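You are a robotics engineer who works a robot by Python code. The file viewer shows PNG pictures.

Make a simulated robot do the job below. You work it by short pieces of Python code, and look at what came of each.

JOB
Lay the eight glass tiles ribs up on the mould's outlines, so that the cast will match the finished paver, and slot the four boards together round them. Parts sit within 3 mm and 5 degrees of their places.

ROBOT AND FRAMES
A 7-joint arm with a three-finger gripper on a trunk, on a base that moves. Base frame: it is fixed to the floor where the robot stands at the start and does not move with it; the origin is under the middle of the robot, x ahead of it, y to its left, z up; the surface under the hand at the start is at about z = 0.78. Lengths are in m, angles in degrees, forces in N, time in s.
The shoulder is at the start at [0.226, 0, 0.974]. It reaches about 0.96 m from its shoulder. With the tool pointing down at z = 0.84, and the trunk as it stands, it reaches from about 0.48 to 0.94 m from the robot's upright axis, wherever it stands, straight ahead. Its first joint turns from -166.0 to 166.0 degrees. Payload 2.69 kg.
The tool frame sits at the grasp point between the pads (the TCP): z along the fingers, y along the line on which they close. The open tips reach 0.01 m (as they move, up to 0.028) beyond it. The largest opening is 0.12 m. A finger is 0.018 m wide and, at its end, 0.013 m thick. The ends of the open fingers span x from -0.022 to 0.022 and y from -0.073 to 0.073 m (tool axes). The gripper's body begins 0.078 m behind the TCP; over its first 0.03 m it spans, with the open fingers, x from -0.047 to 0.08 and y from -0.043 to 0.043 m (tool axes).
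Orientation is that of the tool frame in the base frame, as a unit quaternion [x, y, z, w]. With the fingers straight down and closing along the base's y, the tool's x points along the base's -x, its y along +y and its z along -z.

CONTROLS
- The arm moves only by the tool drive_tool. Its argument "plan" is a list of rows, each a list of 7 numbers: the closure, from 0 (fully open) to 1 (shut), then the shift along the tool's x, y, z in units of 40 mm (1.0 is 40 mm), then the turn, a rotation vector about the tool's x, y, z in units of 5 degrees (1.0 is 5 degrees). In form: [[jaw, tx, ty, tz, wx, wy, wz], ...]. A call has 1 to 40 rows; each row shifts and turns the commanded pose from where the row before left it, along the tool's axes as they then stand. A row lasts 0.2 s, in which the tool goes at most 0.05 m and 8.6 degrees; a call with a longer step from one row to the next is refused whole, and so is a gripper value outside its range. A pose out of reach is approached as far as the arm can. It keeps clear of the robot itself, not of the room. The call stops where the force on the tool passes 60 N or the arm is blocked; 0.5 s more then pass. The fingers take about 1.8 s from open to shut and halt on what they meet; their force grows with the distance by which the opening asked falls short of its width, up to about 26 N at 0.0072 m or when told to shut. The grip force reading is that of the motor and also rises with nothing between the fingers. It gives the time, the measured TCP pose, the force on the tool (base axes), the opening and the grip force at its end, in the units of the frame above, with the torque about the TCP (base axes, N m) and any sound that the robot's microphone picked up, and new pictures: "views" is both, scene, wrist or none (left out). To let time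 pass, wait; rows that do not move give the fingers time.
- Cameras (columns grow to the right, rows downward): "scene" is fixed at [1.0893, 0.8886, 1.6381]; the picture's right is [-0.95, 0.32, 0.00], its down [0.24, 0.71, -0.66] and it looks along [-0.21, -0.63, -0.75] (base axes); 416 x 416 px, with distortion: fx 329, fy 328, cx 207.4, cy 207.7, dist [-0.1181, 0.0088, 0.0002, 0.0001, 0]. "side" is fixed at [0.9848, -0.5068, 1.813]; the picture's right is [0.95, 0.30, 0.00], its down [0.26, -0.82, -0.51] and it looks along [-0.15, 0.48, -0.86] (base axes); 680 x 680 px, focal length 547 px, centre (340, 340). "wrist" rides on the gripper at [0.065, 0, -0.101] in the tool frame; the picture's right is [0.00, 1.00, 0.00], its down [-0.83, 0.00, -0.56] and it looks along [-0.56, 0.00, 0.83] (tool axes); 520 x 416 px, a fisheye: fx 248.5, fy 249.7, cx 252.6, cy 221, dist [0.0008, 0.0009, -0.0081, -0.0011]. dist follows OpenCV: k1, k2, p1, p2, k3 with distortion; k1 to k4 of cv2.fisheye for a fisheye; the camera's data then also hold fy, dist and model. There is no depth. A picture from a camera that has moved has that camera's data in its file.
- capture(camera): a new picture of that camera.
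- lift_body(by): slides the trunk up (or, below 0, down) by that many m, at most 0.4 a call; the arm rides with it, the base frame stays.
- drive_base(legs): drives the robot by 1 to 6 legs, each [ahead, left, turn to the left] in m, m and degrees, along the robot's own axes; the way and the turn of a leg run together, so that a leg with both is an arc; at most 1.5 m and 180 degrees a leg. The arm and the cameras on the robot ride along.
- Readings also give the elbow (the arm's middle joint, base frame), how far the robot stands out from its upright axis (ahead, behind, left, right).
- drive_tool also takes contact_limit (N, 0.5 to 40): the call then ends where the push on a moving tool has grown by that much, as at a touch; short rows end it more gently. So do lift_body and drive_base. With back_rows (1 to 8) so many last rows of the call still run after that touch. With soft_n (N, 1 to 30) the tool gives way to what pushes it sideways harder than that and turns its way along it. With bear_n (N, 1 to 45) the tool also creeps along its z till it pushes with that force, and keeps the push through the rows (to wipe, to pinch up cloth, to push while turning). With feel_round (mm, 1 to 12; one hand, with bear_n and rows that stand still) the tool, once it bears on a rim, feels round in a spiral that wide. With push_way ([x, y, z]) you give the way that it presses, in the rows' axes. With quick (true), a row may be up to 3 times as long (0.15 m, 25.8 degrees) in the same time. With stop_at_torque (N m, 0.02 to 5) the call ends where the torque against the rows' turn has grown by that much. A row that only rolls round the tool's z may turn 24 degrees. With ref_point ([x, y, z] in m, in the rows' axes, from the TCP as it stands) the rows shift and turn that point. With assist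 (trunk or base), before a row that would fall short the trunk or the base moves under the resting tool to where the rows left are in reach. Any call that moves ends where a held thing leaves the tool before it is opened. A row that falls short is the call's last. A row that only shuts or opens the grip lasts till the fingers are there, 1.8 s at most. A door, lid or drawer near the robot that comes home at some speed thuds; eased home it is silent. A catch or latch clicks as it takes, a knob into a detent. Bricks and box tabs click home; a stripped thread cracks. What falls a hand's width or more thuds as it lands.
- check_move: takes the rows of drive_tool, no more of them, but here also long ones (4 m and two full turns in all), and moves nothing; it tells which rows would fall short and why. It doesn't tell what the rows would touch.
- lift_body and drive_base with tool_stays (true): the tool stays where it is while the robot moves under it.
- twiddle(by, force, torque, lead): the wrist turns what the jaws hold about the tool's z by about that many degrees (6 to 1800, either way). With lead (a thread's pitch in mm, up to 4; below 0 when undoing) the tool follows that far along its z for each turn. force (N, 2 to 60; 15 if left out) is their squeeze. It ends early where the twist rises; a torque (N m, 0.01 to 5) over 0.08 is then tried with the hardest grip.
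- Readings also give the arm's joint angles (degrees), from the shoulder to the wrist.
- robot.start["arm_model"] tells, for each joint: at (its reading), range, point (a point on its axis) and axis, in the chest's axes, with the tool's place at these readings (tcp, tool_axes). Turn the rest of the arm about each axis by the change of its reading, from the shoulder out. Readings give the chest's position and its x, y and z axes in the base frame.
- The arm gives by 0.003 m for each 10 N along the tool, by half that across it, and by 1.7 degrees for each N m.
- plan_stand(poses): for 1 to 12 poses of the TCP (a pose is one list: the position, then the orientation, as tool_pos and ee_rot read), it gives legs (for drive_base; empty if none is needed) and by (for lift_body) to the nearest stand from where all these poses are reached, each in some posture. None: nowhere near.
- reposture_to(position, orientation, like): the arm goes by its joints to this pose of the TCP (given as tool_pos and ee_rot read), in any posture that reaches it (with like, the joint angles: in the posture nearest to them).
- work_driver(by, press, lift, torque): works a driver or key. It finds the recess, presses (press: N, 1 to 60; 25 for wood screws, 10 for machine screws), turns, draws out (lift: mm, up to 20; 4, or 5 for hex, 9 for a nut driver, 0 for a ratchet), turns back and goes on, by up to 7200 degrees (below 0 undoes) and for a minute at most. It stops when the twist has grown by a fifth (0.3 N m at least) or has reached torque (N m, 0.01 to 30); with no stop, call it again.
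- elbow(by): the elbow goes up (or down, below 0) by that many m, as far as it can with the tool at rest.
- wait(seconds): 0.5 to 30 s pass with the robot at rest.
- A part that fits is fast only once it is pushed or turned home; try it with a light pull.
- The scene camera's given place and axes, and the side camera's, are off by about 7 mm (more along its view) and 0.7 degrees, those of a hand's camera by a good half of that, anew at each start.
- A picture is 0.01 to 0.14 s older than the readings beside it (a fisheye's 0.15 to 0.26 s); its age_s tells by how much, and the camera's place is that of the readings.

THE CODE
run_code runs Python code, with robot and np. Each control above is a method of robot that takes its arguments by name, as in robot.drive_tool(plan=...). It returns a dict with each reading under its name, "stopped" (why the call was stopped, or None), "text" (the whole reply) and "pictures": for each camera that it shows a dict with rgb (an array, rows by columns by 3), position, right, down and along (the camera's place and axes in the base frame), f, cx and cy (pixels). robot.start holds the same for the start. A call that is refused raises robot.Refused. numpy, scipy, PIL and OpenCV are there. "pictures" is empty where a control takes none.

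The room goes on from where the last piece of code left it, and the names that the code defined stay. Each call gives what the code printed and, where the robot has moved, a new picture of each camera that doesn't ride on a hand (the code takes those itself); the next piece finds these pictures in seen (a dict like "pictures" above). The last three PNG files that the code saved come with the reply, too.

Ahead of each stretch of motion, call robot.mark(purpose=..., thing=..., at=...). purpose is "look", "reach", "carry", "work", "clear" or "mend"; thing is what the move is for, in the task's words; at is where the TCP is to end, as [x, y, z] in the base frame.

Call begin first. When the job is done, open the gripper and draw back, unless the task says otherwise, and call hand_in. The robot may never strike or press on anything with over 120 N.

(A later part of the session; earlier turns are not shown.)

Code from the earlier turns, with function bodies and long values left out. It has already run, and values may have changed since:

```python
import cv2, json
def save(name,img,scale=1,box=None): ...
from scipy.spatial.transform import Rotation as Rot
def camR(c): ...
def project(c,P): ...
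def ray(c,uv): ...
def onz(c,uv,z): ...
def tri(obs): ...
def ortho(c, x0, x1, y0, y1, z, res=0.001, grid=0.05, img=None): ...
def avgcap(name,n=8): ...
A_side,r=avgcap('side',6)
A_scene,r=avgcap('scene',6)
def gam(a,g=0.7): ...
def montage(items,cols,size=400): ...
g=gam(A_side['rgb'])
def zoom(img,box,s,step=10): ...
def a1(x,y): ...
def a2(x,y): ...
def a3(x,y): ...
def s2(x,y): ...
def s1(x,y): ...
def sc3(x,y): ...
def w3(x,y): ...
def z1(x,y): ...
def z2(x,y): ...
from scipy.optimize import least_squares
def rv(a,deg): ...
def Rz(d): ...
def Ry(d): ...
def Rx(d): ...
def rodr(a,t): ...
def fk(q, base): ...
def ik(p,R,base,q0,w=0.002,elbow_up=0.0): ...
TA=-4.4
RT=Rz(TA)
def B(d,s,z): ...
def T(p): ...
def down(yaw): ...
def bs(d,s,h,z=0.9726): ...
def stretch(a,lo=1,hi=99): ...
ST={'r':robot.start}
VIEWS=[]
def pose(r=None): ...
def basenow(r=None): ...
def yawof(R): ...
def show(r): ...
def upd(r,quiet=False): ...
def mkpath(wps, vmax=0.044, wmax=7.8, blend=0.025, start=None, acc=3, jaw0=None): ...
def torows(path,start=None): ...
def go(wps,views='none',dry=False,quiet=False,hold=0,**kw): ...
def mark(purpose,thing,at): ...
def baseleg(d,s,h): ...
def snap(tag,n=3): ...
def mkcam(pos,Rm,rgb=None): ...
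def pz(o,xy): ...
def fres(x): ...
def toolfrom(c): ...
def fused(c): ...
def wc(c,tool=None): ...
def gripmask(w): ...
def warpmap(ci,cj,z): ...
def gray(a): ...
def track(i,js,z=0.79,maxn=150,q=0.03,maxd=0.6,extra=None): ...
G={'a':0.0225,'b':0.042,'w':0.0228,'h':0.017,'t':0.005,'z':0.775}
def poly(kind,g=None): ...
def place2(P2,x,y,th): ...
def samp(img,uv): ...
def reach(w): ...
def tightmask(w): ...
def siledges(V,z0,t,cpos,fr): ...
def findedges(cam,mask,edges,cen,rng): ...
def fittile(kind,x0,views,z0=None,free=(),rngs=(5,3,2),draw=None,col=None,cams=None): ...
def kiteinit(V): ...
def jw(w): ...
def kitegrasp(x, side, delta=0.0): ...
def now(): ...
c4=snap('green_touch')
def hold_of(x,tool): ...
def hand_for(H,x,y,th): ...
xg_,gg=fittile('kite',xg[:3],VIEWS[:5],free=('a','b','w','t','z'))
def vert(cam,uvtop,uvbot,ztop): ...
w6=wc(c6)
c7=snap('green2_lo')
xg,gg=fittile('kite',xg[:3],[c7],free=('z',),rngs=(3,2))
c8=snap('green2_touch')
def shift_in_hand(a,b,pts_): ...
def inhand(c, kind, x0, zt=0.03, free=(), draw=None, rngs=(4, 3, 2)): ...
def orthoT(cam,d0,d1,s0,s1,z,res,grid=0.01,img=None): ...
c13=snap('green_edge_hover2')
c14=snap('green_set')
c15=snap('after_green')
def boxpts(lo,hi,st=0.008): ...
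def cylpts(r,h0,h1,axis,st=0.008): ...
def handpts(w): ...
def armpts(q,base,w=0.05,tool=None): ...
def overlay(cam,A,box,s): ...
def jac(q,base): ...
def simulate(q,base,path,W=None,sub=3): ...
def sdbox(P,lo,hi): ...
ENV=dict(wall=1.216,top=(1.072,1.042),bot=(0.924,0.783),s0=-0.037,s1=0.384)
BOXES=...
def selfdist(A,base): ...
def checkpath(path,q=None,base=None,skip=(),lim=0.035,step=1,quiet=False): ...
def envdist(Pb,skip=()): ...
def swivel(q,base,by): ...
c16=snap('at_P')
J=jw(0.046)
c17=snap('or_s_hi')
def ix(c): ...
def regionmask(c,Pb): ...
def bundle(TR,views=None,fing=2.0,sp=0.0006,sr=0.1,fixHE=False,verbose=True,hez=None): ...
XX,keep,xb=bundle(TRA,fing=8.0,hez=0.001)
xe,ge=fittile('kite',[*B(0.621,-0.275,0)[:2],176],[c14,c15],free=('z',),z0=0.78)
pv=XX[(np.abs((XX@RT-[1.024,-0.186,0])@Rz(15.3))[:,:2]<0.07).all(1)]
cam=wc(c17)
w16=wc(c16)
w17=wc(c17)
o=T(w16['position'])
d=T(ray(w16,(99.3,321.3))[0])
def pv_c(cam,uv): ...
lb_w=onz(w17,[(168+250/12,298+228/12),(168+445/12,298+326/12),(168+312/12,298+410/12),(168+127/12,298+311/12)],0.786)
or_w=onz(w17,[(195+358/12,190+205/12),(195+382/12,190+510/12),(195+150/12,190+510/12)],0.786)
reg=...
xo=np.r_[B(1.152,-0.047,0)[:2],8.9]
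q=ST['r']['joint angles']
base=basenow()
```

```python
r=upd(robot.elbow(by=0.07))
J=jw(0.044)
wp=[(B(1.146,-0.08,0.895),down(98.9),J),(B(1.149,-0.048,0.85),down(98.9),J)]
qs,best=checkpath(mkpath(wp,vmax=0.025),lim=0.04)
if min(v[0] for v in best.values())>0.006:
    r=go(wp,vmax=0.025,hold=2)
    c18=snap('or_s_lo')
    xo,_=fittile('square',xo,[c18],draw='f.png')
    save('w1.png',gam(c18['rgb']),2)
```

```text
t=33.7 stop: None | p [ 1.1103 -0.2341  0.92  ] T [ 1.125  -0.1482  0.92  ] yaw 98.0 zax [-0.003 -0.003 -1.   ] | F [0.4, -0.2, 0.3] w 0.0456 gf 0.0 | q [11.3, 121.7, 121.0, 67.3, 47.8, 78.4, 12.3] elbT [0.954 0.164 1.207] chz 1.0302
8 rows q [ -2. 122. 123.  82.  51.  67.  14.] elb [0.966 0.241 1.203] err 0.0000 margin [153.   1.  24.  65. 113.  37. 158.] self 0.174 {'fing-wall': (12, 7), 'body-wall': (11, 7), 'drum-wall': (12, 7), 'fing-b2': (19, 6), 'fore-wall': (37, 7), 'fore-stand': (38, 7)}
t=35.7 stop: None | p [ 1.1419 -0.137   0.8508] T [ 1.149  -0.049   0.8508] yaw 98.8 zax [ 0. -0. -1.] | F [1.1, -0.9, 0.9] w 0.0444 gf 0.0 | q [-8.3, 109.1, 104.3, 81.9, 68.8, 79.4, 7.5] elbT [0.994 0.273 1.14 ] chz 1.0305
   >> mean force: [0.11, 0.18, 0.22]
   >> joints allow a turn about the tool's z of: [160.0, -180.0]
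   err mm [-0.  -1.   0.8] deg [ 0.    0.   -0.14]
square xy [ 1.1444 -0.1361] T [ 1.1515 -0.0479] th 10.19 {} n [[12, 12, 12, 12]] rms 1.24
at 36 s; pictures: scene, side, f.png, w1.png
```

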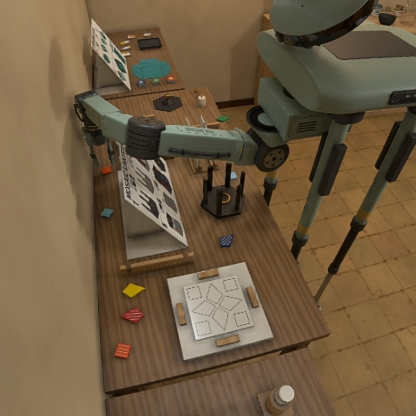

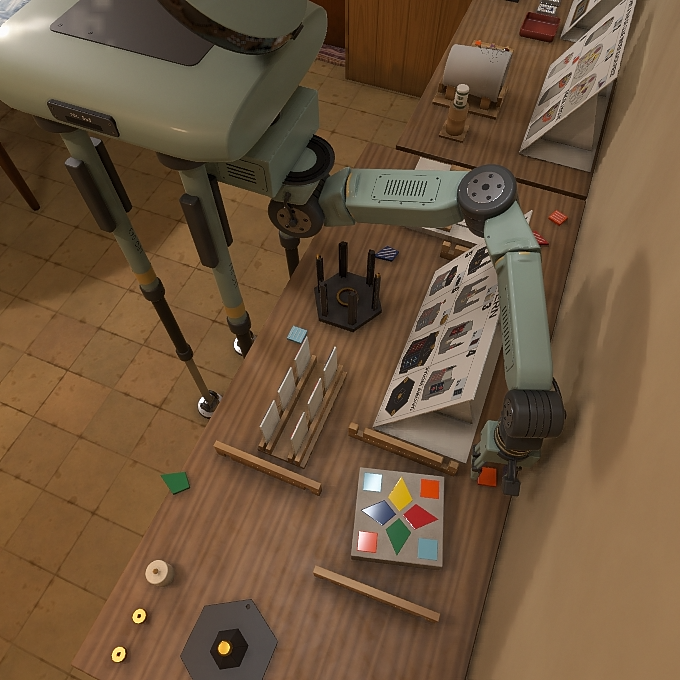

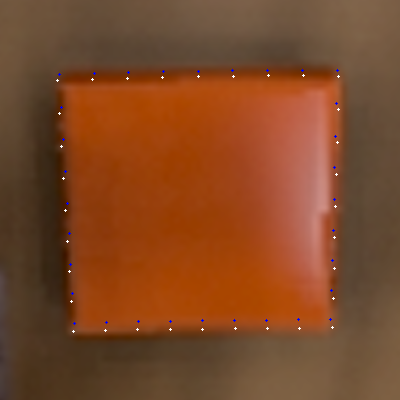

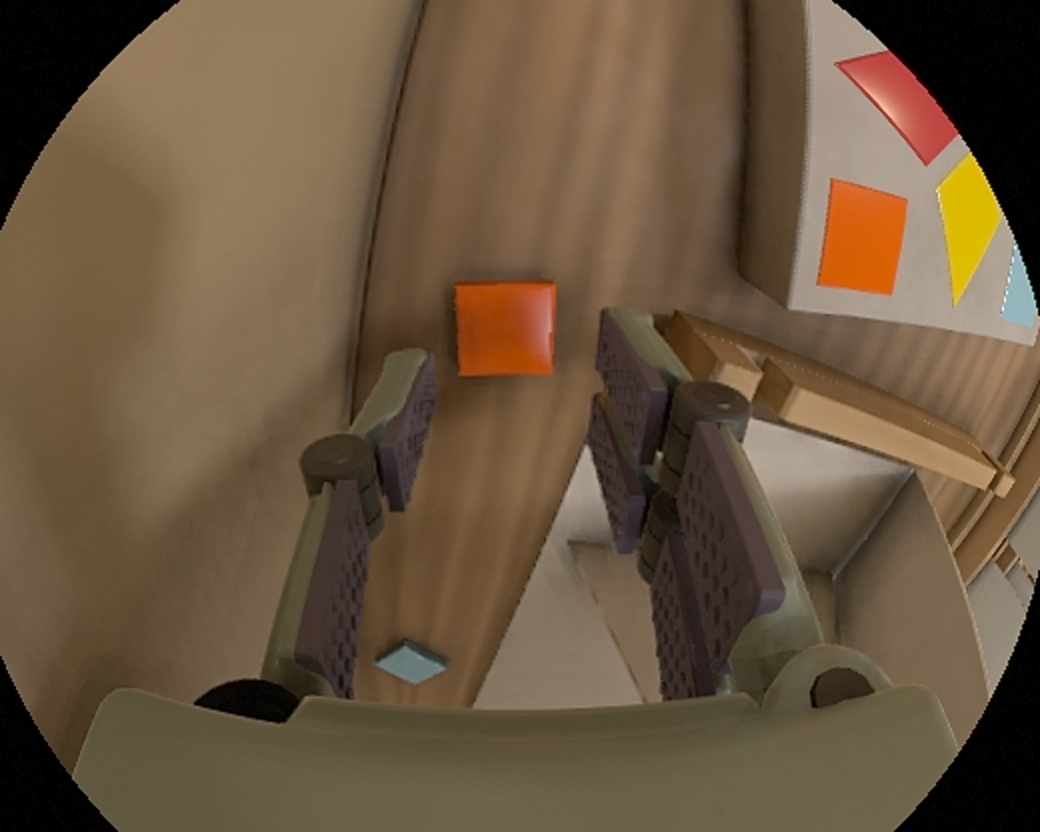

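```python
_=fittile('square',xo,[c18],free=('h',))
q=ST['r']['joint angles']; base=basenow()
print(fk(q,base)[0]-now()[0])
for by in (0.0001,0.02,0.04,0.07):
    q1=swivel(q,base,by); print(by,q1.round(0),T(fk(q1,base)[2][3]))
    pb=mkpath([([*xo[:2],0.808],down(100),J)],start=fk(q1,base)[:2],vmax=0.02); _=checkpath(pb,q1,base,lim=0.04)
```

```text
square xy [ 1.1443 -0.1357] T [ 1.1514 -0.0475] th 10.04 {'h': 0.0181} n [[12, 12, 12, 12]] rms 0.32
[0.001  0.0019 0.0001]
0.0001 [ -8. 109. 105.  82.  69.  79.   8.] [0.993  0.2742 1.1412]
5 rows q [ -8. 106. 107.  82.  71.  76.   6.] elb [0.999 0.271 1.121] err 0.0000 margin [156.  15.  40.  65.  93.  36. 165.] self 0.225 {'fing-wall': (10, 4), 'fing-b2': (14, 3), 'body-wall': (8, 4), 'drum-wall': (12, 4), 'fore-wall': (35, 4), 'fore-stand': (3, 4), 'fore-gusset': (25, 4), 'drum-stand': (38, 3), 'fing-paver': (37, 4), 'elb-stand': (35, 4)}
0.02 [ -7. 113. 110.  82.  64.  76.   9.] [0.9863 0.2668 1.1608]
5 rows q [ -6. 110. 112.  82.  66.  72.   7.] elb [0.994 0.263 1.14 ] err 0.0000 margin [157.  11.  35.  65.  98.  40. 163.] self 0.212 {'fing-wall': (10, 4), 'fing-b2': (14, 3), 'body-wall': (8, 4), 'drum-wall': (11, 4), 'fore-wall': (34, 4), 'fore-stand': (8, 4), 'drum-stand': (38, 2), 'fore-gusset': (23, 4), 'fing-paver': (37, 4)}
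0.04 [ -5. 117. 115.  82.  58.  72.  11.] [0.9779 0.2568 1.1807]
5 rows q [ -4. 114. 118.  82.  60.  68.   9.] elb [0.986 0.252 1.16 ] err 0.0000 margin [159.   7.  29.  65. 104.  44. 161.] self 0.199 {'fing-wall': (10, 4), 'fing-b2': (14, 3), 'body-wall': (8, 4), 'drum-wall': (10, 4), 'fore-wall': (34, 4), 'fore-stand': (12, 4), 'drum-stand': (37, 2), 'fore-gusset': (22, 4), 'fing-paver': (37, 4)}
0.07 [ -1. 123. 126.  82.  48.  66.  16.] [0.9615 0.2355 1.2108]
5 rows q [  0. 120. 128.  82.  50.  62.  14.] elb [0.972 0.23  1.191] err 0.0000 margin [163.   1.  19.  65. 114.  49. 156.] self 0.178 {'fing-wall': (10, 4), 'fing-b2': (14, 3), 'body-wall': (8, 4), 'drum-wall': (9, 4), 'fore-wall': (33, 4), 'fore-stand': (16, 4), 'drum-stand': (36, 3), 'fore-gusset': (30, 4), 'fing-paver': (37, 4)}
at 36 s; pictures: none, as the robot has not moved
```

```python
G['h']=0.018
xo,_=fittile('square',xo,[c18])
p0=now()
r=upd(robot.elbow(by=0.04))
xy=xo[:2]+B(-0.001,0,0)[:2]; J=jw(0.045)
r=go([([*xy,0.8073],down(xo[2]+90),J)],start=p0,vmax=0.015,acc=3,hold=2)
c19=snap('or_s_down')
S1,_=avgcap('side',1)
print('stand moved px',shift_in_hand(A_side,S1,[(374,425),(460,462)]))
save('w1.png',zoom(gam(c19['rgb']),(170,120,350,260),6))
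```

```text
square xy [ 1.1443 -0.1357] T [ 1.1514 -0.0475] th 10.16 {} n [[12, 12, 12, 12]] rms 0.34
t=36.5 stop: None | p [ 1.1418 -0.1375  0.851 ] T [ 1.149  -0.0495  0.851 ] yaw 98.8 zax [ 0.003  0.    -1.   ] | F [-0.5, -0.5, 0.5] w 0.0444 gf 0.1 | q [-5.0, 117.2, 115.5, 81.8, 57.9, 71.7, 11.4] elbT [0.977 0.256 1.182] chz 1.0306
t=38.0 stop: None | p [ 1.1443 -0.135   0.808 ] T [ 1.1513 -0.0468  0.808 ] yaw 100.4 zax [-0.     0.003 -1.   ] | F [0.8, 1.0, 1.6] w 0.0444 gf 0.1 | q [-6.5, 110.1, 112.2, 82.6, 66.0, 72.2, 6.7] elbT [0.995 0.265 1.14 ] chz 1.0304
   >> mean force: [0.24, 0.53, 2.39]
   >> joints allow a turn about the tool's z of: [170.0, -190.0]
   err mm [1.  0.6 0.7] deg [0.16 0.01 0.23]
stand moved px [[1.4299999475479126, 0.17000000178813934], [8.15999984741211, 22.59000015258789]]
at 38 s; pictures: scene, side, w1.png
```

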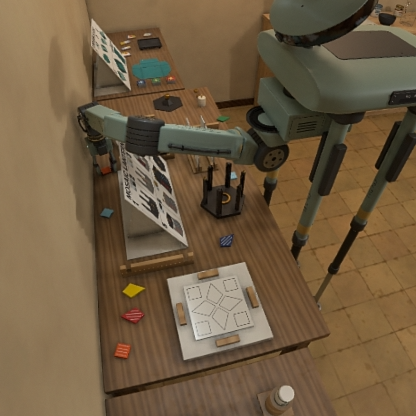

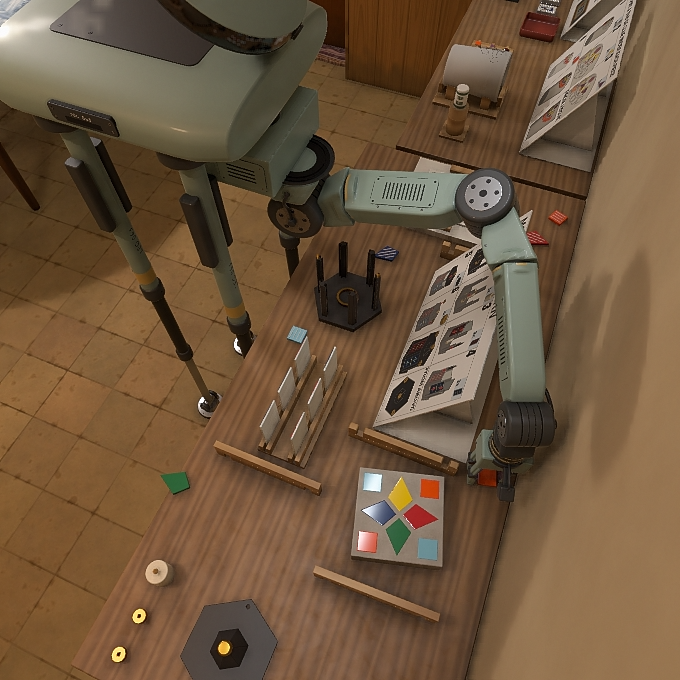

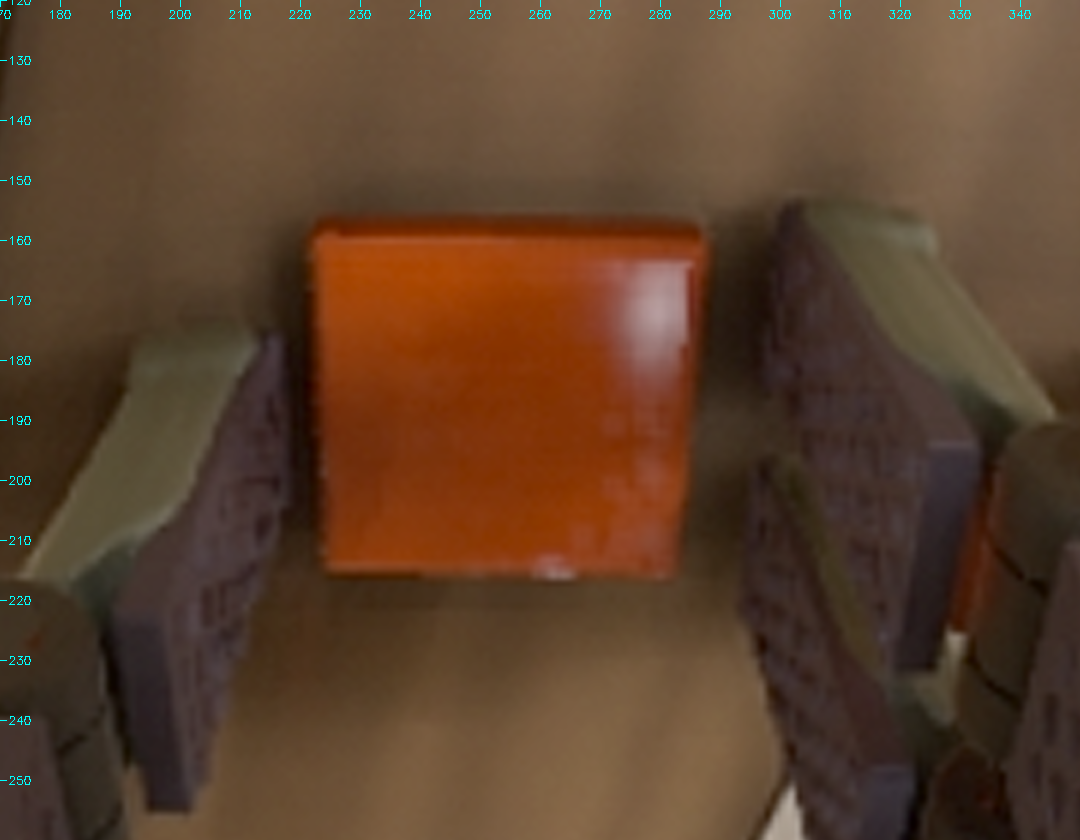

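```python
def grip(w,lift=0.015):
    Jg=jw(w); ST['jaw']=Jg
    k=lift/0.015
    rows=[[Jg,0,0,0,0,0,0]]*3+[[Jg,0,0,-d*k/0.04,0,0,0] for d in (0.001,0.002,0.004,0.005,0.003)]+[[Jg,0,0,0,0,0,0]]
    return upd(robot.drive_tool(plan=rows))
r=grip(0.0318)
c20=snap('or_s_lift')
xi,_=inhand(c20,'square',[0,0,0],zt=0.0245,draw='f.png')
save('w1.png',zoom(gam(c20['rgb']),(170,120,350,260),6))
```

```text
t=40.4 stop: None | p [ 1.1444 -0.1361  0.8216] T [ 1.1515 -0.0479  0.8216] yaw 100.4 zax [ 0. -0. -1.] | F [-0.9, -0.3, 0.6] w 0.0341 gf 7.1 | q [-6.7, 111.1, 111.3, 82.4, 65.2, 73.2, 7.0] elbT [0.992 0.261 1.15 ] chz 1.0303
   >> joints allow a turn about the tool's z of: [170.0, -180.0]
numpy/_core/fromnumeric.py:3860: RuntimeWarning: Mean of empty slice.
  return _methods._mean(a, axis=axis, dtype=dtype,
numpy/_core/_methods.py:144: RuntimeWarning: invalid value encountered in scalar divide
  ret = ret.dtype.type(ret / rcount)
square xy [-0.0027  0.0412] T [-0.0059  0.0408] th 0.83 {} n [[0, 0, 0, 0]] rms nan
at 40 s; pictures: scene, side, f.png, w1.png
```

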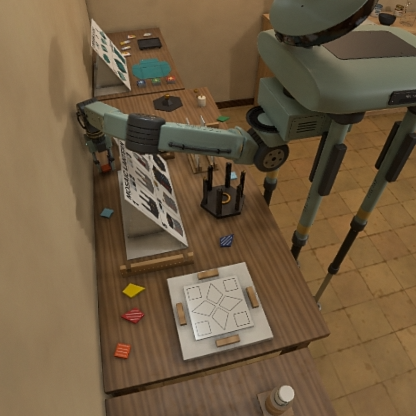

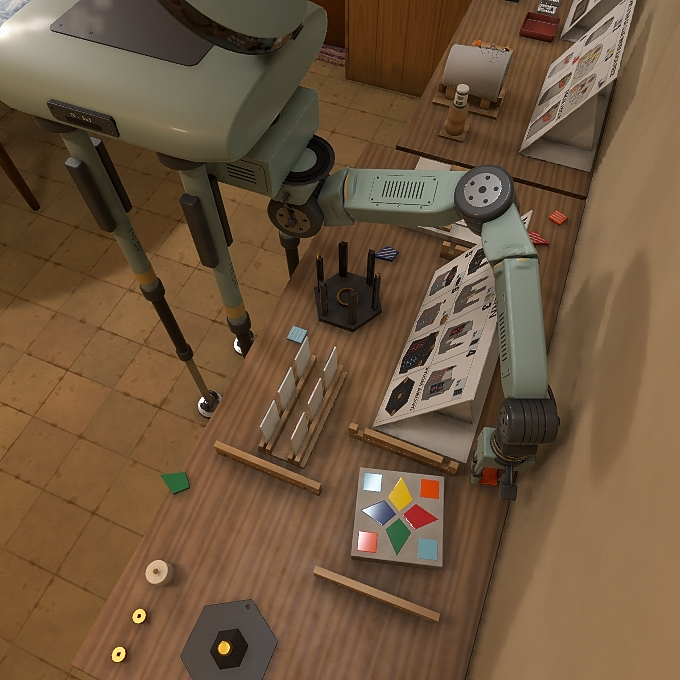

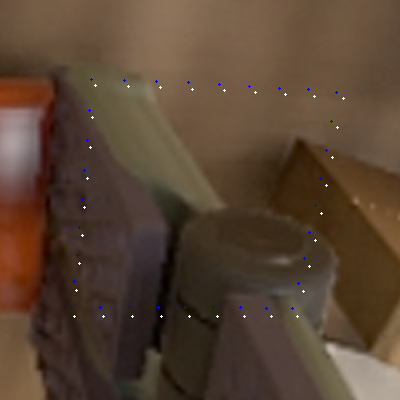

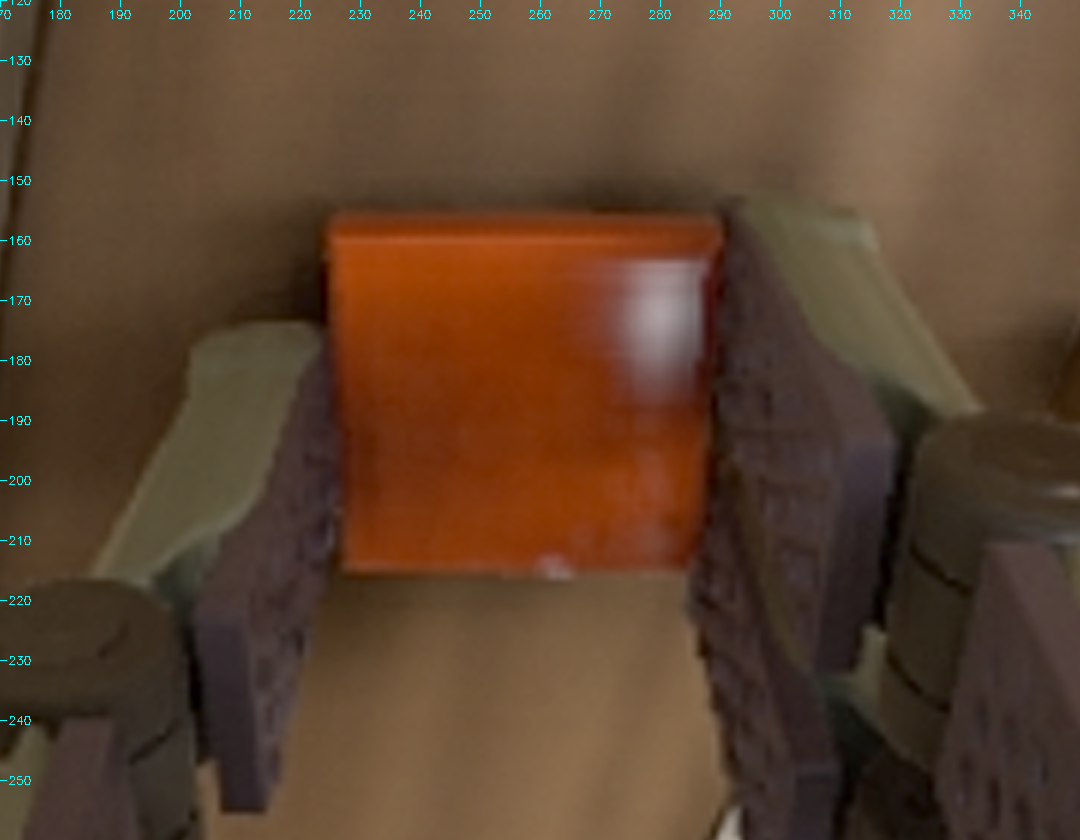

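```python
G['h']=0.017
def fittile(kind,x0,views,z0=None,free=(),rngs=(5,3,2),draw=None,col=None,cams=None,quiet=False,nomask=False):
    z0=G['z'] if z0 is None else z0
    cams=cams or [wc(v) for v in views]; masks=[tightmask(v['w']) if ('w' in v and not nomask) else None for v in views]; fr=np.linspace(0.14,0.86,12)
    g0=dict(G); g0['z']=z0; x=np.r_[x0[:3],[g0[k] for k in free],0.3].astype(float); xi=x.copy()
    def model(x):
        g=dict(g0); g.update(zip(free,x[3:-1])); return place2(poly(kind,g),*x[:3]),g
    for rng in rngs:
        V,g=model(x); obs=[]
        for cam,m in zip(cams,masks):
            inner=np.c_[V.mean(0)+0.6*np.vstack([V-V.mean(0),(V+np.roll(V,1,0))/2-V.mean(0),[[0,0]]]),np.full(9,g['z']+g['t'])]
            cen=np.median(samp(cam['rgb'],project(cam,inner)),0) if col is None else np.array(col,float)
            obs.append(findedges(cam,m,siledges(V,g['z'],g['t'],cam['position'],fr),cen,rng))
        def f(x):
            V,g=model(x); r=[]
            for cam,ob in zip(cams,obs):
                U=[project(cam,E[0]) for E in siledges(V,g['z'],g['t'],cam['position'],fr)]
                r+=[(U[i][k]-uv)@n+x[-1] for i,k,uv,n in ob]
            return np.r_[r,(x[:2]-xi[:2])/0.02,(x[2]-xi[2])/40,(x[-1]-0.3)*(3 if free else 0.5)]
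        s=least_squares(f,x,loss='soft_l1',f_scale=0.4,x_scale=np.r_[1e-3,1e-3,1,[1e-3]*len(free),1]); x=s.x
    V,g=model(x)
    if not quiet: print(kind,'xy',x[:2],'T',T([x[0],x[1],0])[:2],'th %.2f'%x[2],{k:round(float(g[k]),4) for k in free},'bias %.2f'%x[-1],'n',[np.bincount([o[0] for o in ob],minlength=4).tolist() for ob in obs],'rms %.2f'%np.sqrt(np.mean(s.fun[:-4]**2)))
    if draw:
        ims=[]
        for cam in cams:
            U=project(cam,np.r_[np.c_[V,np.full(4,g['z'])],np.c_[V,np.full(4,g['z']+g['t'])]]); c0=U.mean(0); h=np.abs(U-c0).max()*1.4; sc=200/h
            im=montage([(gam(cam['rgb']),c0,h)],1,400)
            for zz,cl in ((g['z']+g['t']-0.006,(0,0,255)),(g['z']+g['t'],(255,255,255))):
                for i in range(4):
                    Lp=np.c_[V[i]+np.linspace(0,1,9)[:,None]*(V[(i+1)%4]-V[i]),np.full(9,zz)]
                    for q in (project(cam,Lp)-c0)*sc+200: cv2.circle(im,(int(round(q[0])),int(round(q[1]))),1,cl,-1)
            ims.append(im)
        save(draw,np.hstack(ims[-4:]))
    return x[:3],g
xi,_=inhand(c20,'square',[0,0,0],zt=0.0245,draw='f.png')
_=inhand(c19,'square',[0,0,0],zt=0.0245); _=inhand(c13,'kite',[0.008,0,152],zt=0.0245)
J=ST['jaw']; tgt=B(0.622,-0.205,0.825)
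wp=[(B(1.148,-0.055,0.88),down(100),J),(B(1.12,-0.15,0.895),down(92),J),(B(0.92,-0.25,0.895),down(45),J),(B(0.70,-0.25,0.89),down(TA),J),(B(0.622,-0.21,0.88),down(TA),J),(tgt,down(TA),J)]
pk=dict(vmax=0.035,acc=4,blend=0.02)
qs,best=checkpath(mkpath(wp,**pk),lim=0.04)
```

```text
square xy [-0.0023 -0.0001] T [-0.0023 -0.0003] th 3.23 {} bias 1.18 n [[0, 12, 0, 12]] rms 0.74
square xy [-0.0018 -0.0014] T [-0.0017 -0.0015] th -0.31 {} bias 1.69 n [[12, 12, 2, 12]] rms 0.84
kite xy [0.0081 0.0005] T [0.008  0.0011] th 152.44 {} bias 0.01 n [[12, 8, 12, 0]] rms 0.21
25 rows q [ 39. 111. 100. 111.  73.  74.  34.] elb [0.89  0.02  1.153] err 0.0000 margin [125.  10.  36.  36.  91.  33. 124.] self 0.165 {'fing-wall': (11, 0), 'fing-b2': (26, 1), 'body-wall': (9, 0), 'drum-wall': (12, 0), 'drum-stand': (39, 0), 'fore-wall': (35, 0), 'fore-stand': (21, 0), 'fore-gusset': (29, 0), 'fing-b3': (14, 22)}
at 40 s; pictures: f.png
```

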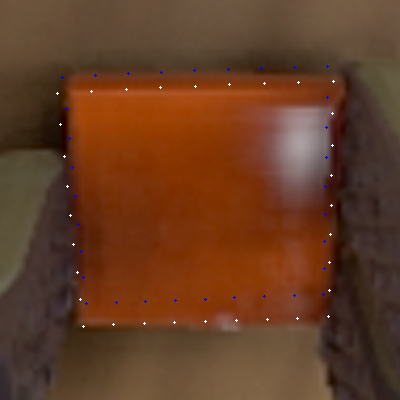

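```python
mark('carry','orange square tile',B(0.614,-0.205,0.808))
r=go(wp,start=now(),hold=2,**pk)
c21=snap('or_s_edge_hover')
cam=wc(c21); cam['rgb']=gam(cam['rgb'])
save('w1.png',orthoT(cam,0.57,0.68,-0.33,-0.08,0.780,0.0002,0.01))
```

```text
t=45.9 stop: None | p [ 0.6023 -0.2521  0.8235] T [ 0.6199 -0.2051  0.8235] yaw -4.4 zax [ 0.004  0.006 -1.   ] | F [0.5, 0.3, -0.4] w 0.0341 gf 7.3 | q [38.4, 105.0, 96.4, 110.8, 77.9, 79.2, 32.5] elbT [0.899 0.011 1.122] chz 1.0331
   >> mean force: [-0.06, -0.01, -0.61]
   >> joints allow a turn about the tool's z of: [140.0, -210.0]
   err mm [-2.1  0.  -1.5] deg [ 0.33 -0.24  0.04]
at 46 s; pictures: scene, side, w1.png
```

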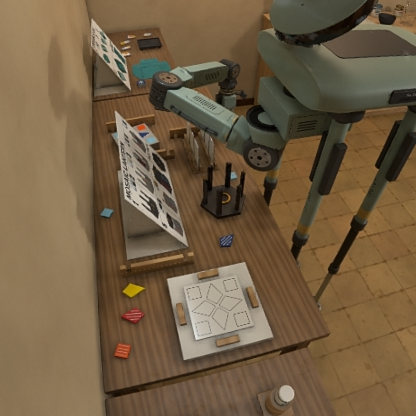

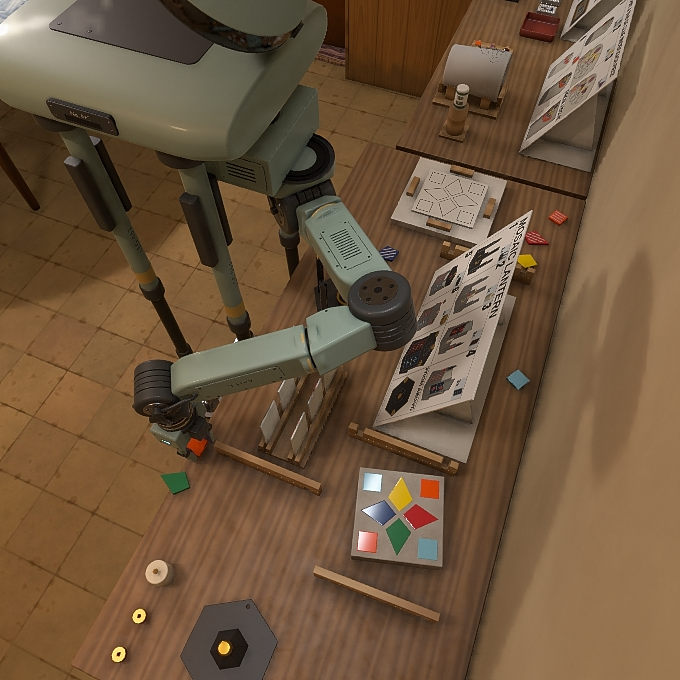

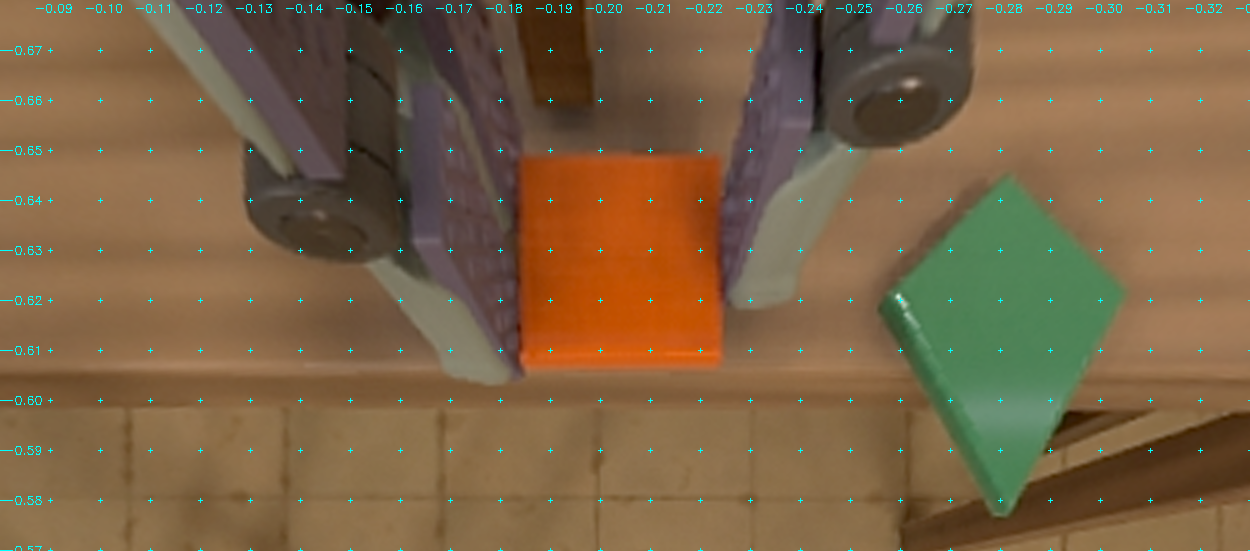

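```python
p,R=now(); tgt=p+B(-0.0057,0,0); tgt[2]=0.8080
r=go([(tgt,down(TA),J)],start=(p,R),vmax=0.008,hold=2)
c22=snap('or_s_set')
cam=wc(c22); cam['rgb']=gam(cam['rgb'])
save('w1.png',orthoT(cam,0.57,0.66,-0.33,-0.12,0.783,0.0002,0.01))
```

```text
t=47.4 stop: None | p [ 0.5976 -0.2511  0.8085] T [ 0.6151 -0.2045  0.8085] yaw -4.4 zax [-0.    -0.006 -1.   ] | F [0.5, -0.6, 0.1] w 0.0341 gf 7.0 | q [39.0, 104.0, 97.9, 111.4, 79.9, 77.7, 31.3] elbT [0.902 0.012 1.115] chz 1.0331
   >> mean force: [0.07, -0.32, 0.89]
   >> joints allow a turn about the tool's z of: [140.0, -210.0]
   err mm [1.1 0.5 0.5] deg [-0.34  0.01  0.04]
at 47 s; pictures: scene, side, w1.png
```

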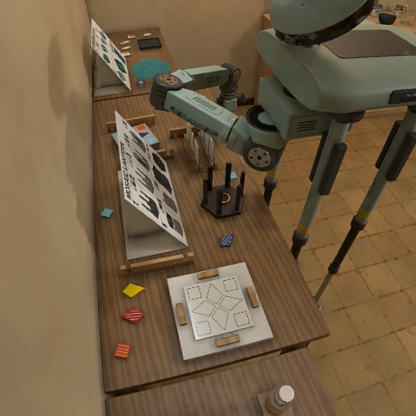

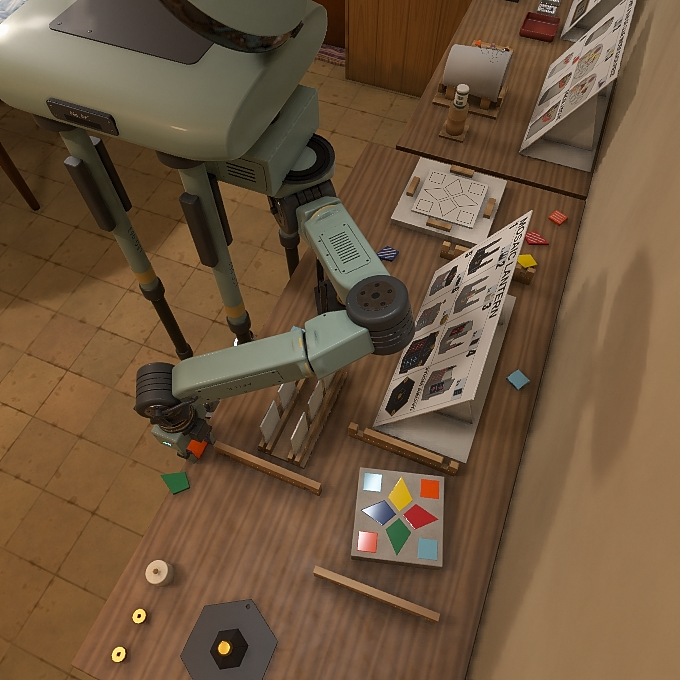

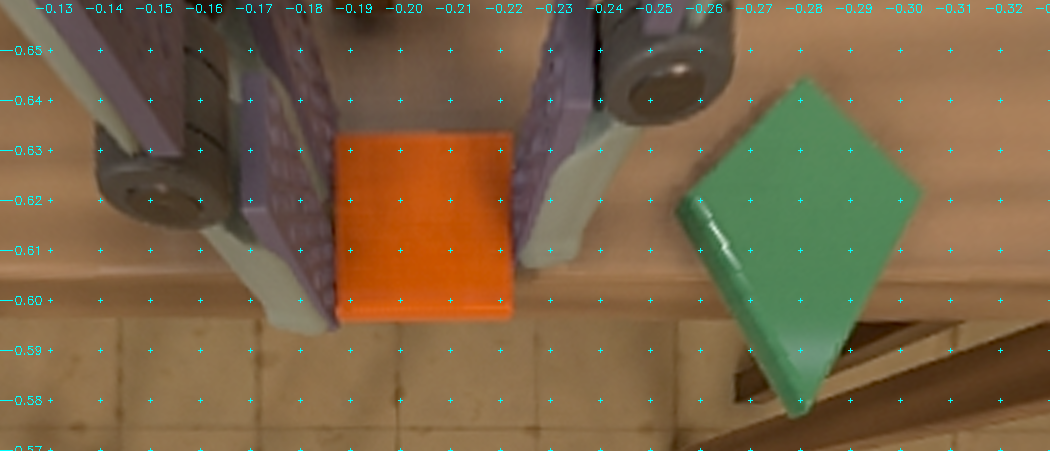

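```python
Jo=jw(0.044)
r=upd(robot.drive_tool(plan=[[J,0.0012/0.04,0,-0.0003/0.04,0,0,0],[J,0.0011/0.04,0,0,0,0,0],[Jo,0,0,0,0,0,0],[Jo,0,0,0,0,0,0]])); ST['jaw']=Jo
c23=snap('or_s_rel')
cam=wc(c23); cam['rgb']=gam(cam['rgb'])
save('w1.png',orthoT(cam,0.57,0.66,-0.33,-0.12,0.783,0.0002,0.01))
xl,_=fittile('square',[*B(1.161,0.178,0)[:2],55.2],[c17,c18],draw='f.png')
Jo=jw(0.05); YL=55.2
p,R=now()
tl=B(1.153,0.177,0.808)
wp=[(p+[0,0,0.075],R,Jo),(B(0.72,-0.25,0.90),down(5),Jo),(B(0.92,-0.25,0.91),down(45),Jo),(B(1.125,-0.15,0.92),down(85),Jo),(B(1.138,0.06,0.92),down(85),Jo),(B(1.143,0.15,0.90),down(62),Jo),(B(1.147,0.172,0.865),down(YL),Jo)]
pa=mkpath(wp); qs,best=checkpath(pa,lim=0.04)
for ds in (0,0.06,0.12):
    base=bs(0.423,0.26+ds,0,1.033)
    for j2 in (109,113,118):
        s=least_squares(lambda q:np.r_[(fk(q,base)[0]-tl)*100,Rot.from_matrix(fk(q,base)[1]@down(YL).T).as_rotvec()*30,q[1]-j2],[-30,110,105,95,70,70,60])
        print(ds,j2,end=' '); _=checkpath([(tl,down(YL),Jo)],s.x,base,lim=0.03)
```

```text
t=48.5 stop: None | p [ 0.5948 -0.2507  0.8084] T [ 0.6123 -0.2043  0.8084] yaw -4.4 zax [ 0.002 -0.002 -1.   ] | F [-0.1, 0.4, -0.1] w 0.0435 gf 0.0 | q [39.5, 104.0, 97.9, 111.3, 79.8, 77.7, 31.0] elbT [0.896 0.007 1.114] chz 1.0331
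   >> mean force: [0.0, 0.2, -0.12]
   >> joints allow a turn about the tool's z of: [140.0, -210.0]
square xy [1.1692 0.0881] T [1.159  0.1775] th 53.57 {} bias 0.64 n [[4, 3, 0, 0], [9, 12, 0, 1]] rms 0.45
26 rows q [-41. 106.  93. 102.  75.  84.  61.] elb [0.933 0.462 1.129] err 0.0000 margin [123.  12.  49.  36.  86.  26. 111.] self 0.185 {'fing-b3': (24, 1), 'fing-panes': (36, 4), 'fing-wall': (13, 25), 'body-wall': (12, 25), 'drum-wall': (13, 25), 'body-stand': (20, 17), 'fing-gusset': (13, 19), 'body-gusset': (26, 19), 'fore-stand': (28, 25)}
0 109 1 rows q [-39. 109. 105. 101.  73.  73.  63.] elb [0.937 0.45  1.142] err 0.0000 margin [125.  15.  42.  46.  91.  42. 109.] self 0.205 {'fing-wall': (7, 0), 'body-wall': (6, 0), 'drum-wall': (7, 0), 'fore-stand': (-2, 0), 'fore-gusset': (19, 0)}
0 113 1 rows q [-38. 113. 109. 101.  70.  69.  65.] elb [0.935 0.439 1.163] err 0.0000 margin [126.  11.  38.  46.  94.  46. 107.] self 0.192 {'fing-wall': (7, 0), 'body-wall': (6, 0), 'drum-wall': (6, 0), 'fore-stand': (2, 0), 'fore-gusset': (27, 0)}
0 118 1 rows q [-36. 118. 114. 101.  64.  64.  67.] elb [0.932 0.423 1.189] err 0.0000 margin [128.   6.  33.  46. 100.  51. 105.] self 0.178 {'fing-wall': (7, 0), 'body-wall': (6, 0), 'drum-wall': (6, 0), 'fore-stand': (8, 0)}
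0.06 109 1 rows q [-31. 109. 106.  98.  73.  73.  58.] elb [0.961 0.468 1.141] err 0.0000 margin [133.  15.  41.  49.  91.  42. 114.] self 0.214 {'fing-wall': (7, 0), 'body-wall': (6, 0), 'drum-wall': (8, 0), 'fore-stand': (1, 0), 'fore-gusset': (19, 0)}
0.06 113 1 rows q [-30. 113. 110.  98.  69.  69.  60.] elb [0.958 0.457 1.163] err 0.0000 margin [134.  11.  37.  49.  95.  46. 112.] self 0.201 {'fing-wall': (7, 0), 'body-wall': (6, 0), 'drum-wall': (7, 0), 'fore-stand': (6, 0), 'fore-gusset': (28, 0)}
0.06 118 1 rows q [-27. 118. 115.  98.  63.  64.  62.] elb [0.952 0.441 1.189] err 0.0000 margin [137.   6.  32.  49. 101.  51. 110.] self 0.186 {'fing-wall': (7, 0), 'body-wall': (6, 0), 'drum-wall': (7, 0), 'fore-stand': (11, 0)}
0.12 109 1 rows q [-22. 109. 107.  94.  71.  73.  55.] elb [0.98  0.479 1.14 ] err 0.0000 margin [142.  15.  40.  53.  93.  42. 117.] self 0.221 {'fing-wall': (7, 0), 'body-wall': (6, 0), 'drum-wall': (9, 0), 'fore-stand': (5, 0), 'fore-gusset': (19, 0)}
0.12 113 1 rows q [-21. 113. 112.  94.  67.  69.  56.] elb [0.975 0.469 1.162] err 0.0000 margin [143.  11.  35.  53.  97.  46. 116.] self 0.208 {'fing-wall': (7, 0), 'body-wall': (6, 0), 'drum-wall': (8, 0), 'fore-stand': (10, 0), 'fore-gusset': (27, 0)}
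0.12 118 1 rows q [-18. 118. 118.  94.  61.  64.  59.] elb [0.968 0.452 1.187] err 0.0000 margin [146.   6.  29.  53. 103.  51. 113.] self 0.193 {'fing-wall': (7, 0), 'body-wall': (6, 0), 'drum-wall': (7, 0), 'fore-stand': (14, 0)}
at 49 s; pictures: scene, side, w1.png, f.png
```

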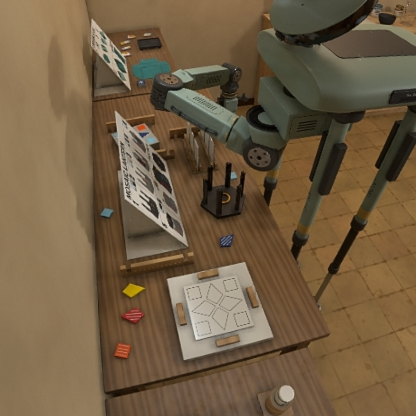

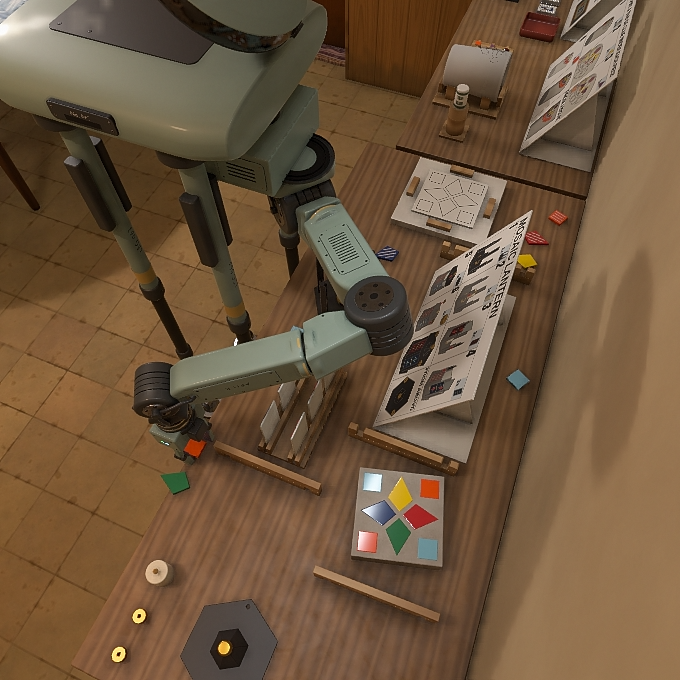

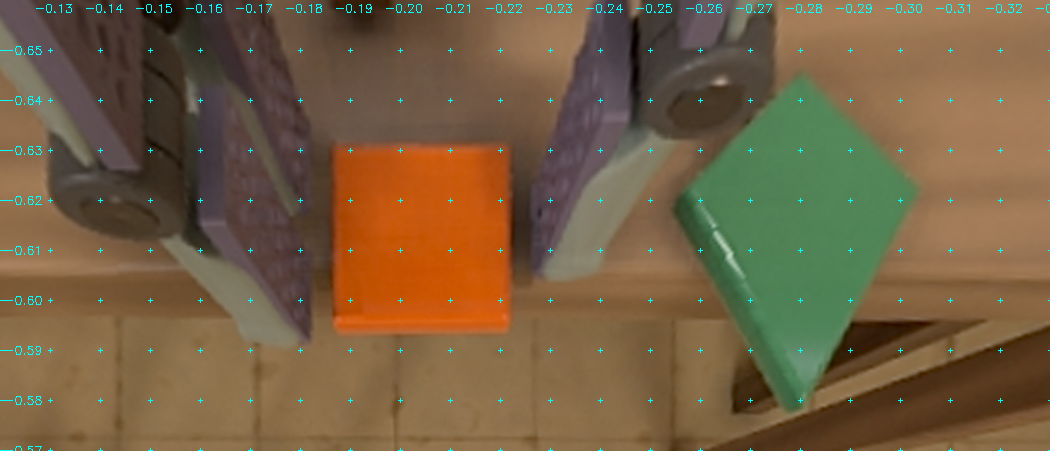

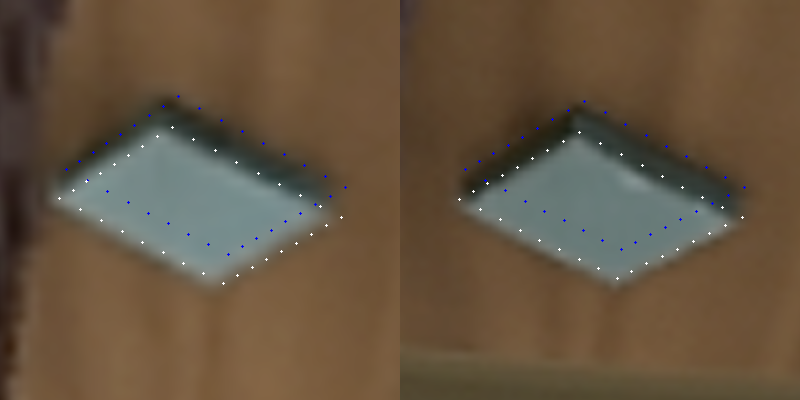

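```python
w0=wc(VIEWS[0])
print('legs on floor',T(onz(w0,(843/2,268/2),0)[0]),T(onz(w0,(370/2,193/2),0)[0]),T(onz(w0,(860/2,299/2),0)[0]))
for ds in (0.16,0.20,0.24):
    base=bs(0.423,0.26+ds,0,1.033)
    for j2 in (109,113):
        s=least_squares(lambda q:np.r_[(fk(q,base)[0]-tl)*100,Rot.from_matrix(fk(q,base)[1]@down(YL).T).as_rotvec()*30,q[1]-j2],[-10,110,105,95,70,70,60])
        print(ds,j2,end=' '); _=checkpath([(tl,down(YL),Jo)],s.x,base,lim=0.03)
save('w1.png',zoom(gam(VIEWS[0]['rgb']),(400,110,520,210),8))
```

```text
legs on floor [0.6463 0.7014 0.    ] [ 0.636  -0.5425  0.    ] [0.7187 0.7982 0.    ]
0.16 109 1 rows q [-16. 109. 108.  90.  70.  73.  53.] elb [0.989 0.485 1.14 ] err 0.0000 margin [148.  15.  39.  57.  94.  42. 119.] self 0.225 {'fing-wall': (7, 0), 'body-wall': (6, 0), 'drum-wall': (9, 0), 'fore-stand': (7, 0), 'fore-gusset': (19, 0)}
0.16 113 1 rows q [-15. 113. 113.  90.  65.  69.  55.] elb [0.983 0.474 1.161] err 0.0000 margin [149.  11.  34.  57.  99.  46. 117.] self 0.212 {'fing-wall': (7, 0), 'body-wall': (6, 0), 'drum-wall': (9, 0), 'fore-stand': (12, 0), 'fore-gusset': (26, 0)}
0.2 109 1 rows q [-10. 109. 110.  85.  68.  73.  52.] elb [0.994 0.488 1.139] err 0.0000 margin [154.  15.  37.  62.  96.  42. 120.] self 0.227 {'fing-wall': (7, 0), 'body-wall': (6, 0), 'drum-wall': (10, 0), 'fore-stand': (8, 0), 'fore-gusset': (18, 0)}
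0.2 113 1 rows q [ -8. 113. 116.  85.  63.  69.  54.] elb [0.987 0.477 1.16 ] err 0.0000 margin [156.  11.  31.  62. 101.  46. 118.] self 0.214 {'fing-wall': (7, 0), 'body-wall': (6, 0), 'drum-wall': (9, 0), 'fore-stand': (13, 0), 'fore-gusset': (26, 0)}
0.24 109 1 rows q [ -4. 109. 113.  80.  66.  73.  52.] elb [0.995 0.489 1.137] err 0.0000 margin [160.  15.  34.  67.  98.  42. 120.] self 0.228 {'fing-wall': (7, 0), 'body-wall': (6, 0), 'drum-wall': (10, 0), 'fore-stand': (8, 0), 'fore-gusset': (18, 0)}
0.24 113 1 rows q [ -1. 113. 119.  80.  60.  69.  54.] elb [0.988 0.478 1.158] err 0.0000 margin [163.  11.  28.  67. 104.  46. 118.] self 0.215 {'fing-wall': (7, 0), 'body-wall': (6, 0), 'drum-wall': (9, 0), 'fore-stand': (13, 0), 'fore-gusset': (26, 0)}
at 49 s; pictures: w1.png
```

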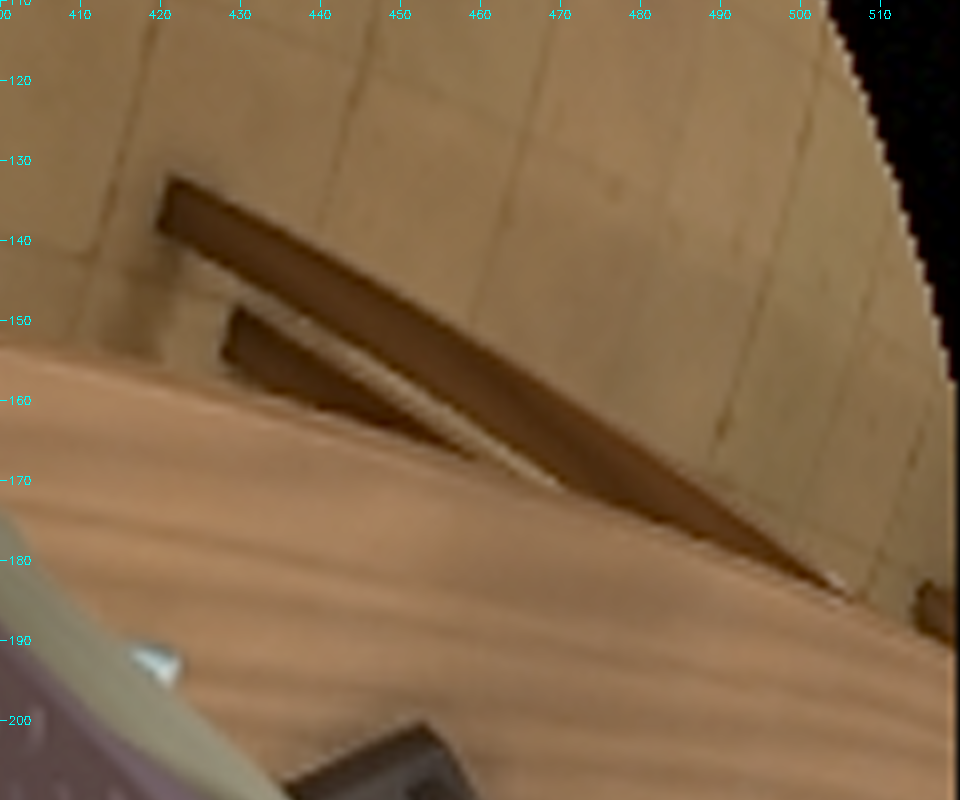

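```python
p,R=now()
wp=[(p+[0,0,0.08],R,jw(0.044)),(B(0.66,-0.20,0.99),down(8),Jo),(B(0.80,-0.12,1.05),down(25),Jo)]
qs,best=checkpath(mkpath(wp),lim=0.04)
mark('clear','orange square tile',wp[-1][0])
r=go(wp,start=(p,R))
mark('reach','pale blue square tile behind the stand',tl)
r=upd(robot.drive_base(legs=[baseleg(0.425,0.43,0)])); b=basenow(); print(T([b[0],b[1],0]),b[2]-TA)
wp=[(B(0.98,0.11,1.11),down(45),Jo),(B(1.146,0.172,1.11),down(YL),Jo),(B(1.146,0.172,1.06),down(YL),Jo)]
pa=mkpath(wp,blend=0.015); qs,best=checkpath(pa,lim=0.05)
pb=mkpath([(B(1.148,0.172,0.86),down(YL),Jo)],start=pa[-1][:2]); _=checkpath(pb,qs[-1],lim=0.05)
```

```text
11 rows q [  5. 118.  70. 108.  57.  98.  30.] elb [0.955 0.199 1.215] err 0.0000 margin [125.   6.  50.  36.  86.  17. 139.] self 0.161 {'fing-b3': (25, 1)}
t=51.2 stop: None | p [ 0.7893 -0.1833  1.0504] T [ 0.801  -0.1222  1.0504] yaw 25.0 zax [-0.     0.002 -1.   ] | F [-0.1, 0.2, 0.3] w 0.0493 gf 0.0 | q [7.8, 112.2, 66.0, 107.6, 60.7, 104.2, 26.5] elbT [0.969 0.181 1.179] chz 1.0302
   >> joints allow a turn about the tool's z of: [150.0, -200.0]
   err mm [ 0.9 -2.3  0.4] deg [ 0.11  0.02 -0.04]
t=53.2 stop: None | p [ 0.8053 -0.0117  1.0485] T [0.8038 0.0501 1.0485] yaw 25.2 zax [ 0.002  0.002 -1.   ] | F [0.9, -0.3, 0.9] w 0.0493 gf 0.0 | q [7.8, 112.3, 66.0, 107.6, 60.7, 104.3, 26.5] elbT [0.973 0.354 1.18 ] chz 1.0305
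[0.4227 0.4327 0.    ] -0.1999999999999993
12 rows q [-12. 109.  73.  73.  76. 111.  53.] elb [0.985 0.466 1.158] err 0.0000 margin [152.  11.  74.  40.  88.   0. 117.] self 0.192 {'fing-stand': (33, 10), 'fing-wall': (14, 11), 'body-wall': (13, 11), 'drum-wall': (16, 10), 'fore-wall': (39, 10)}
7 rows q [-17.  94.  84.  88.  87.  96.  49.] elb [1.003 0.501 1.056] err 0.0000 margin [147.  16.  63.  59.  77.   5. 119.] self 0.216 {'fing-wall': (12, 6), 'fing-stand': (25, 1), 'body-wall': (11, 6), 'drum-wall': (16, 6), 'fore-wall': (39, 2), 'body-stand': (23, 3), 'fore-stand': (-2, 6), 'fore-gusset': (18, 6), 'drum-stand': (46, 6)}
at 53 s; pictures: scene, side
```

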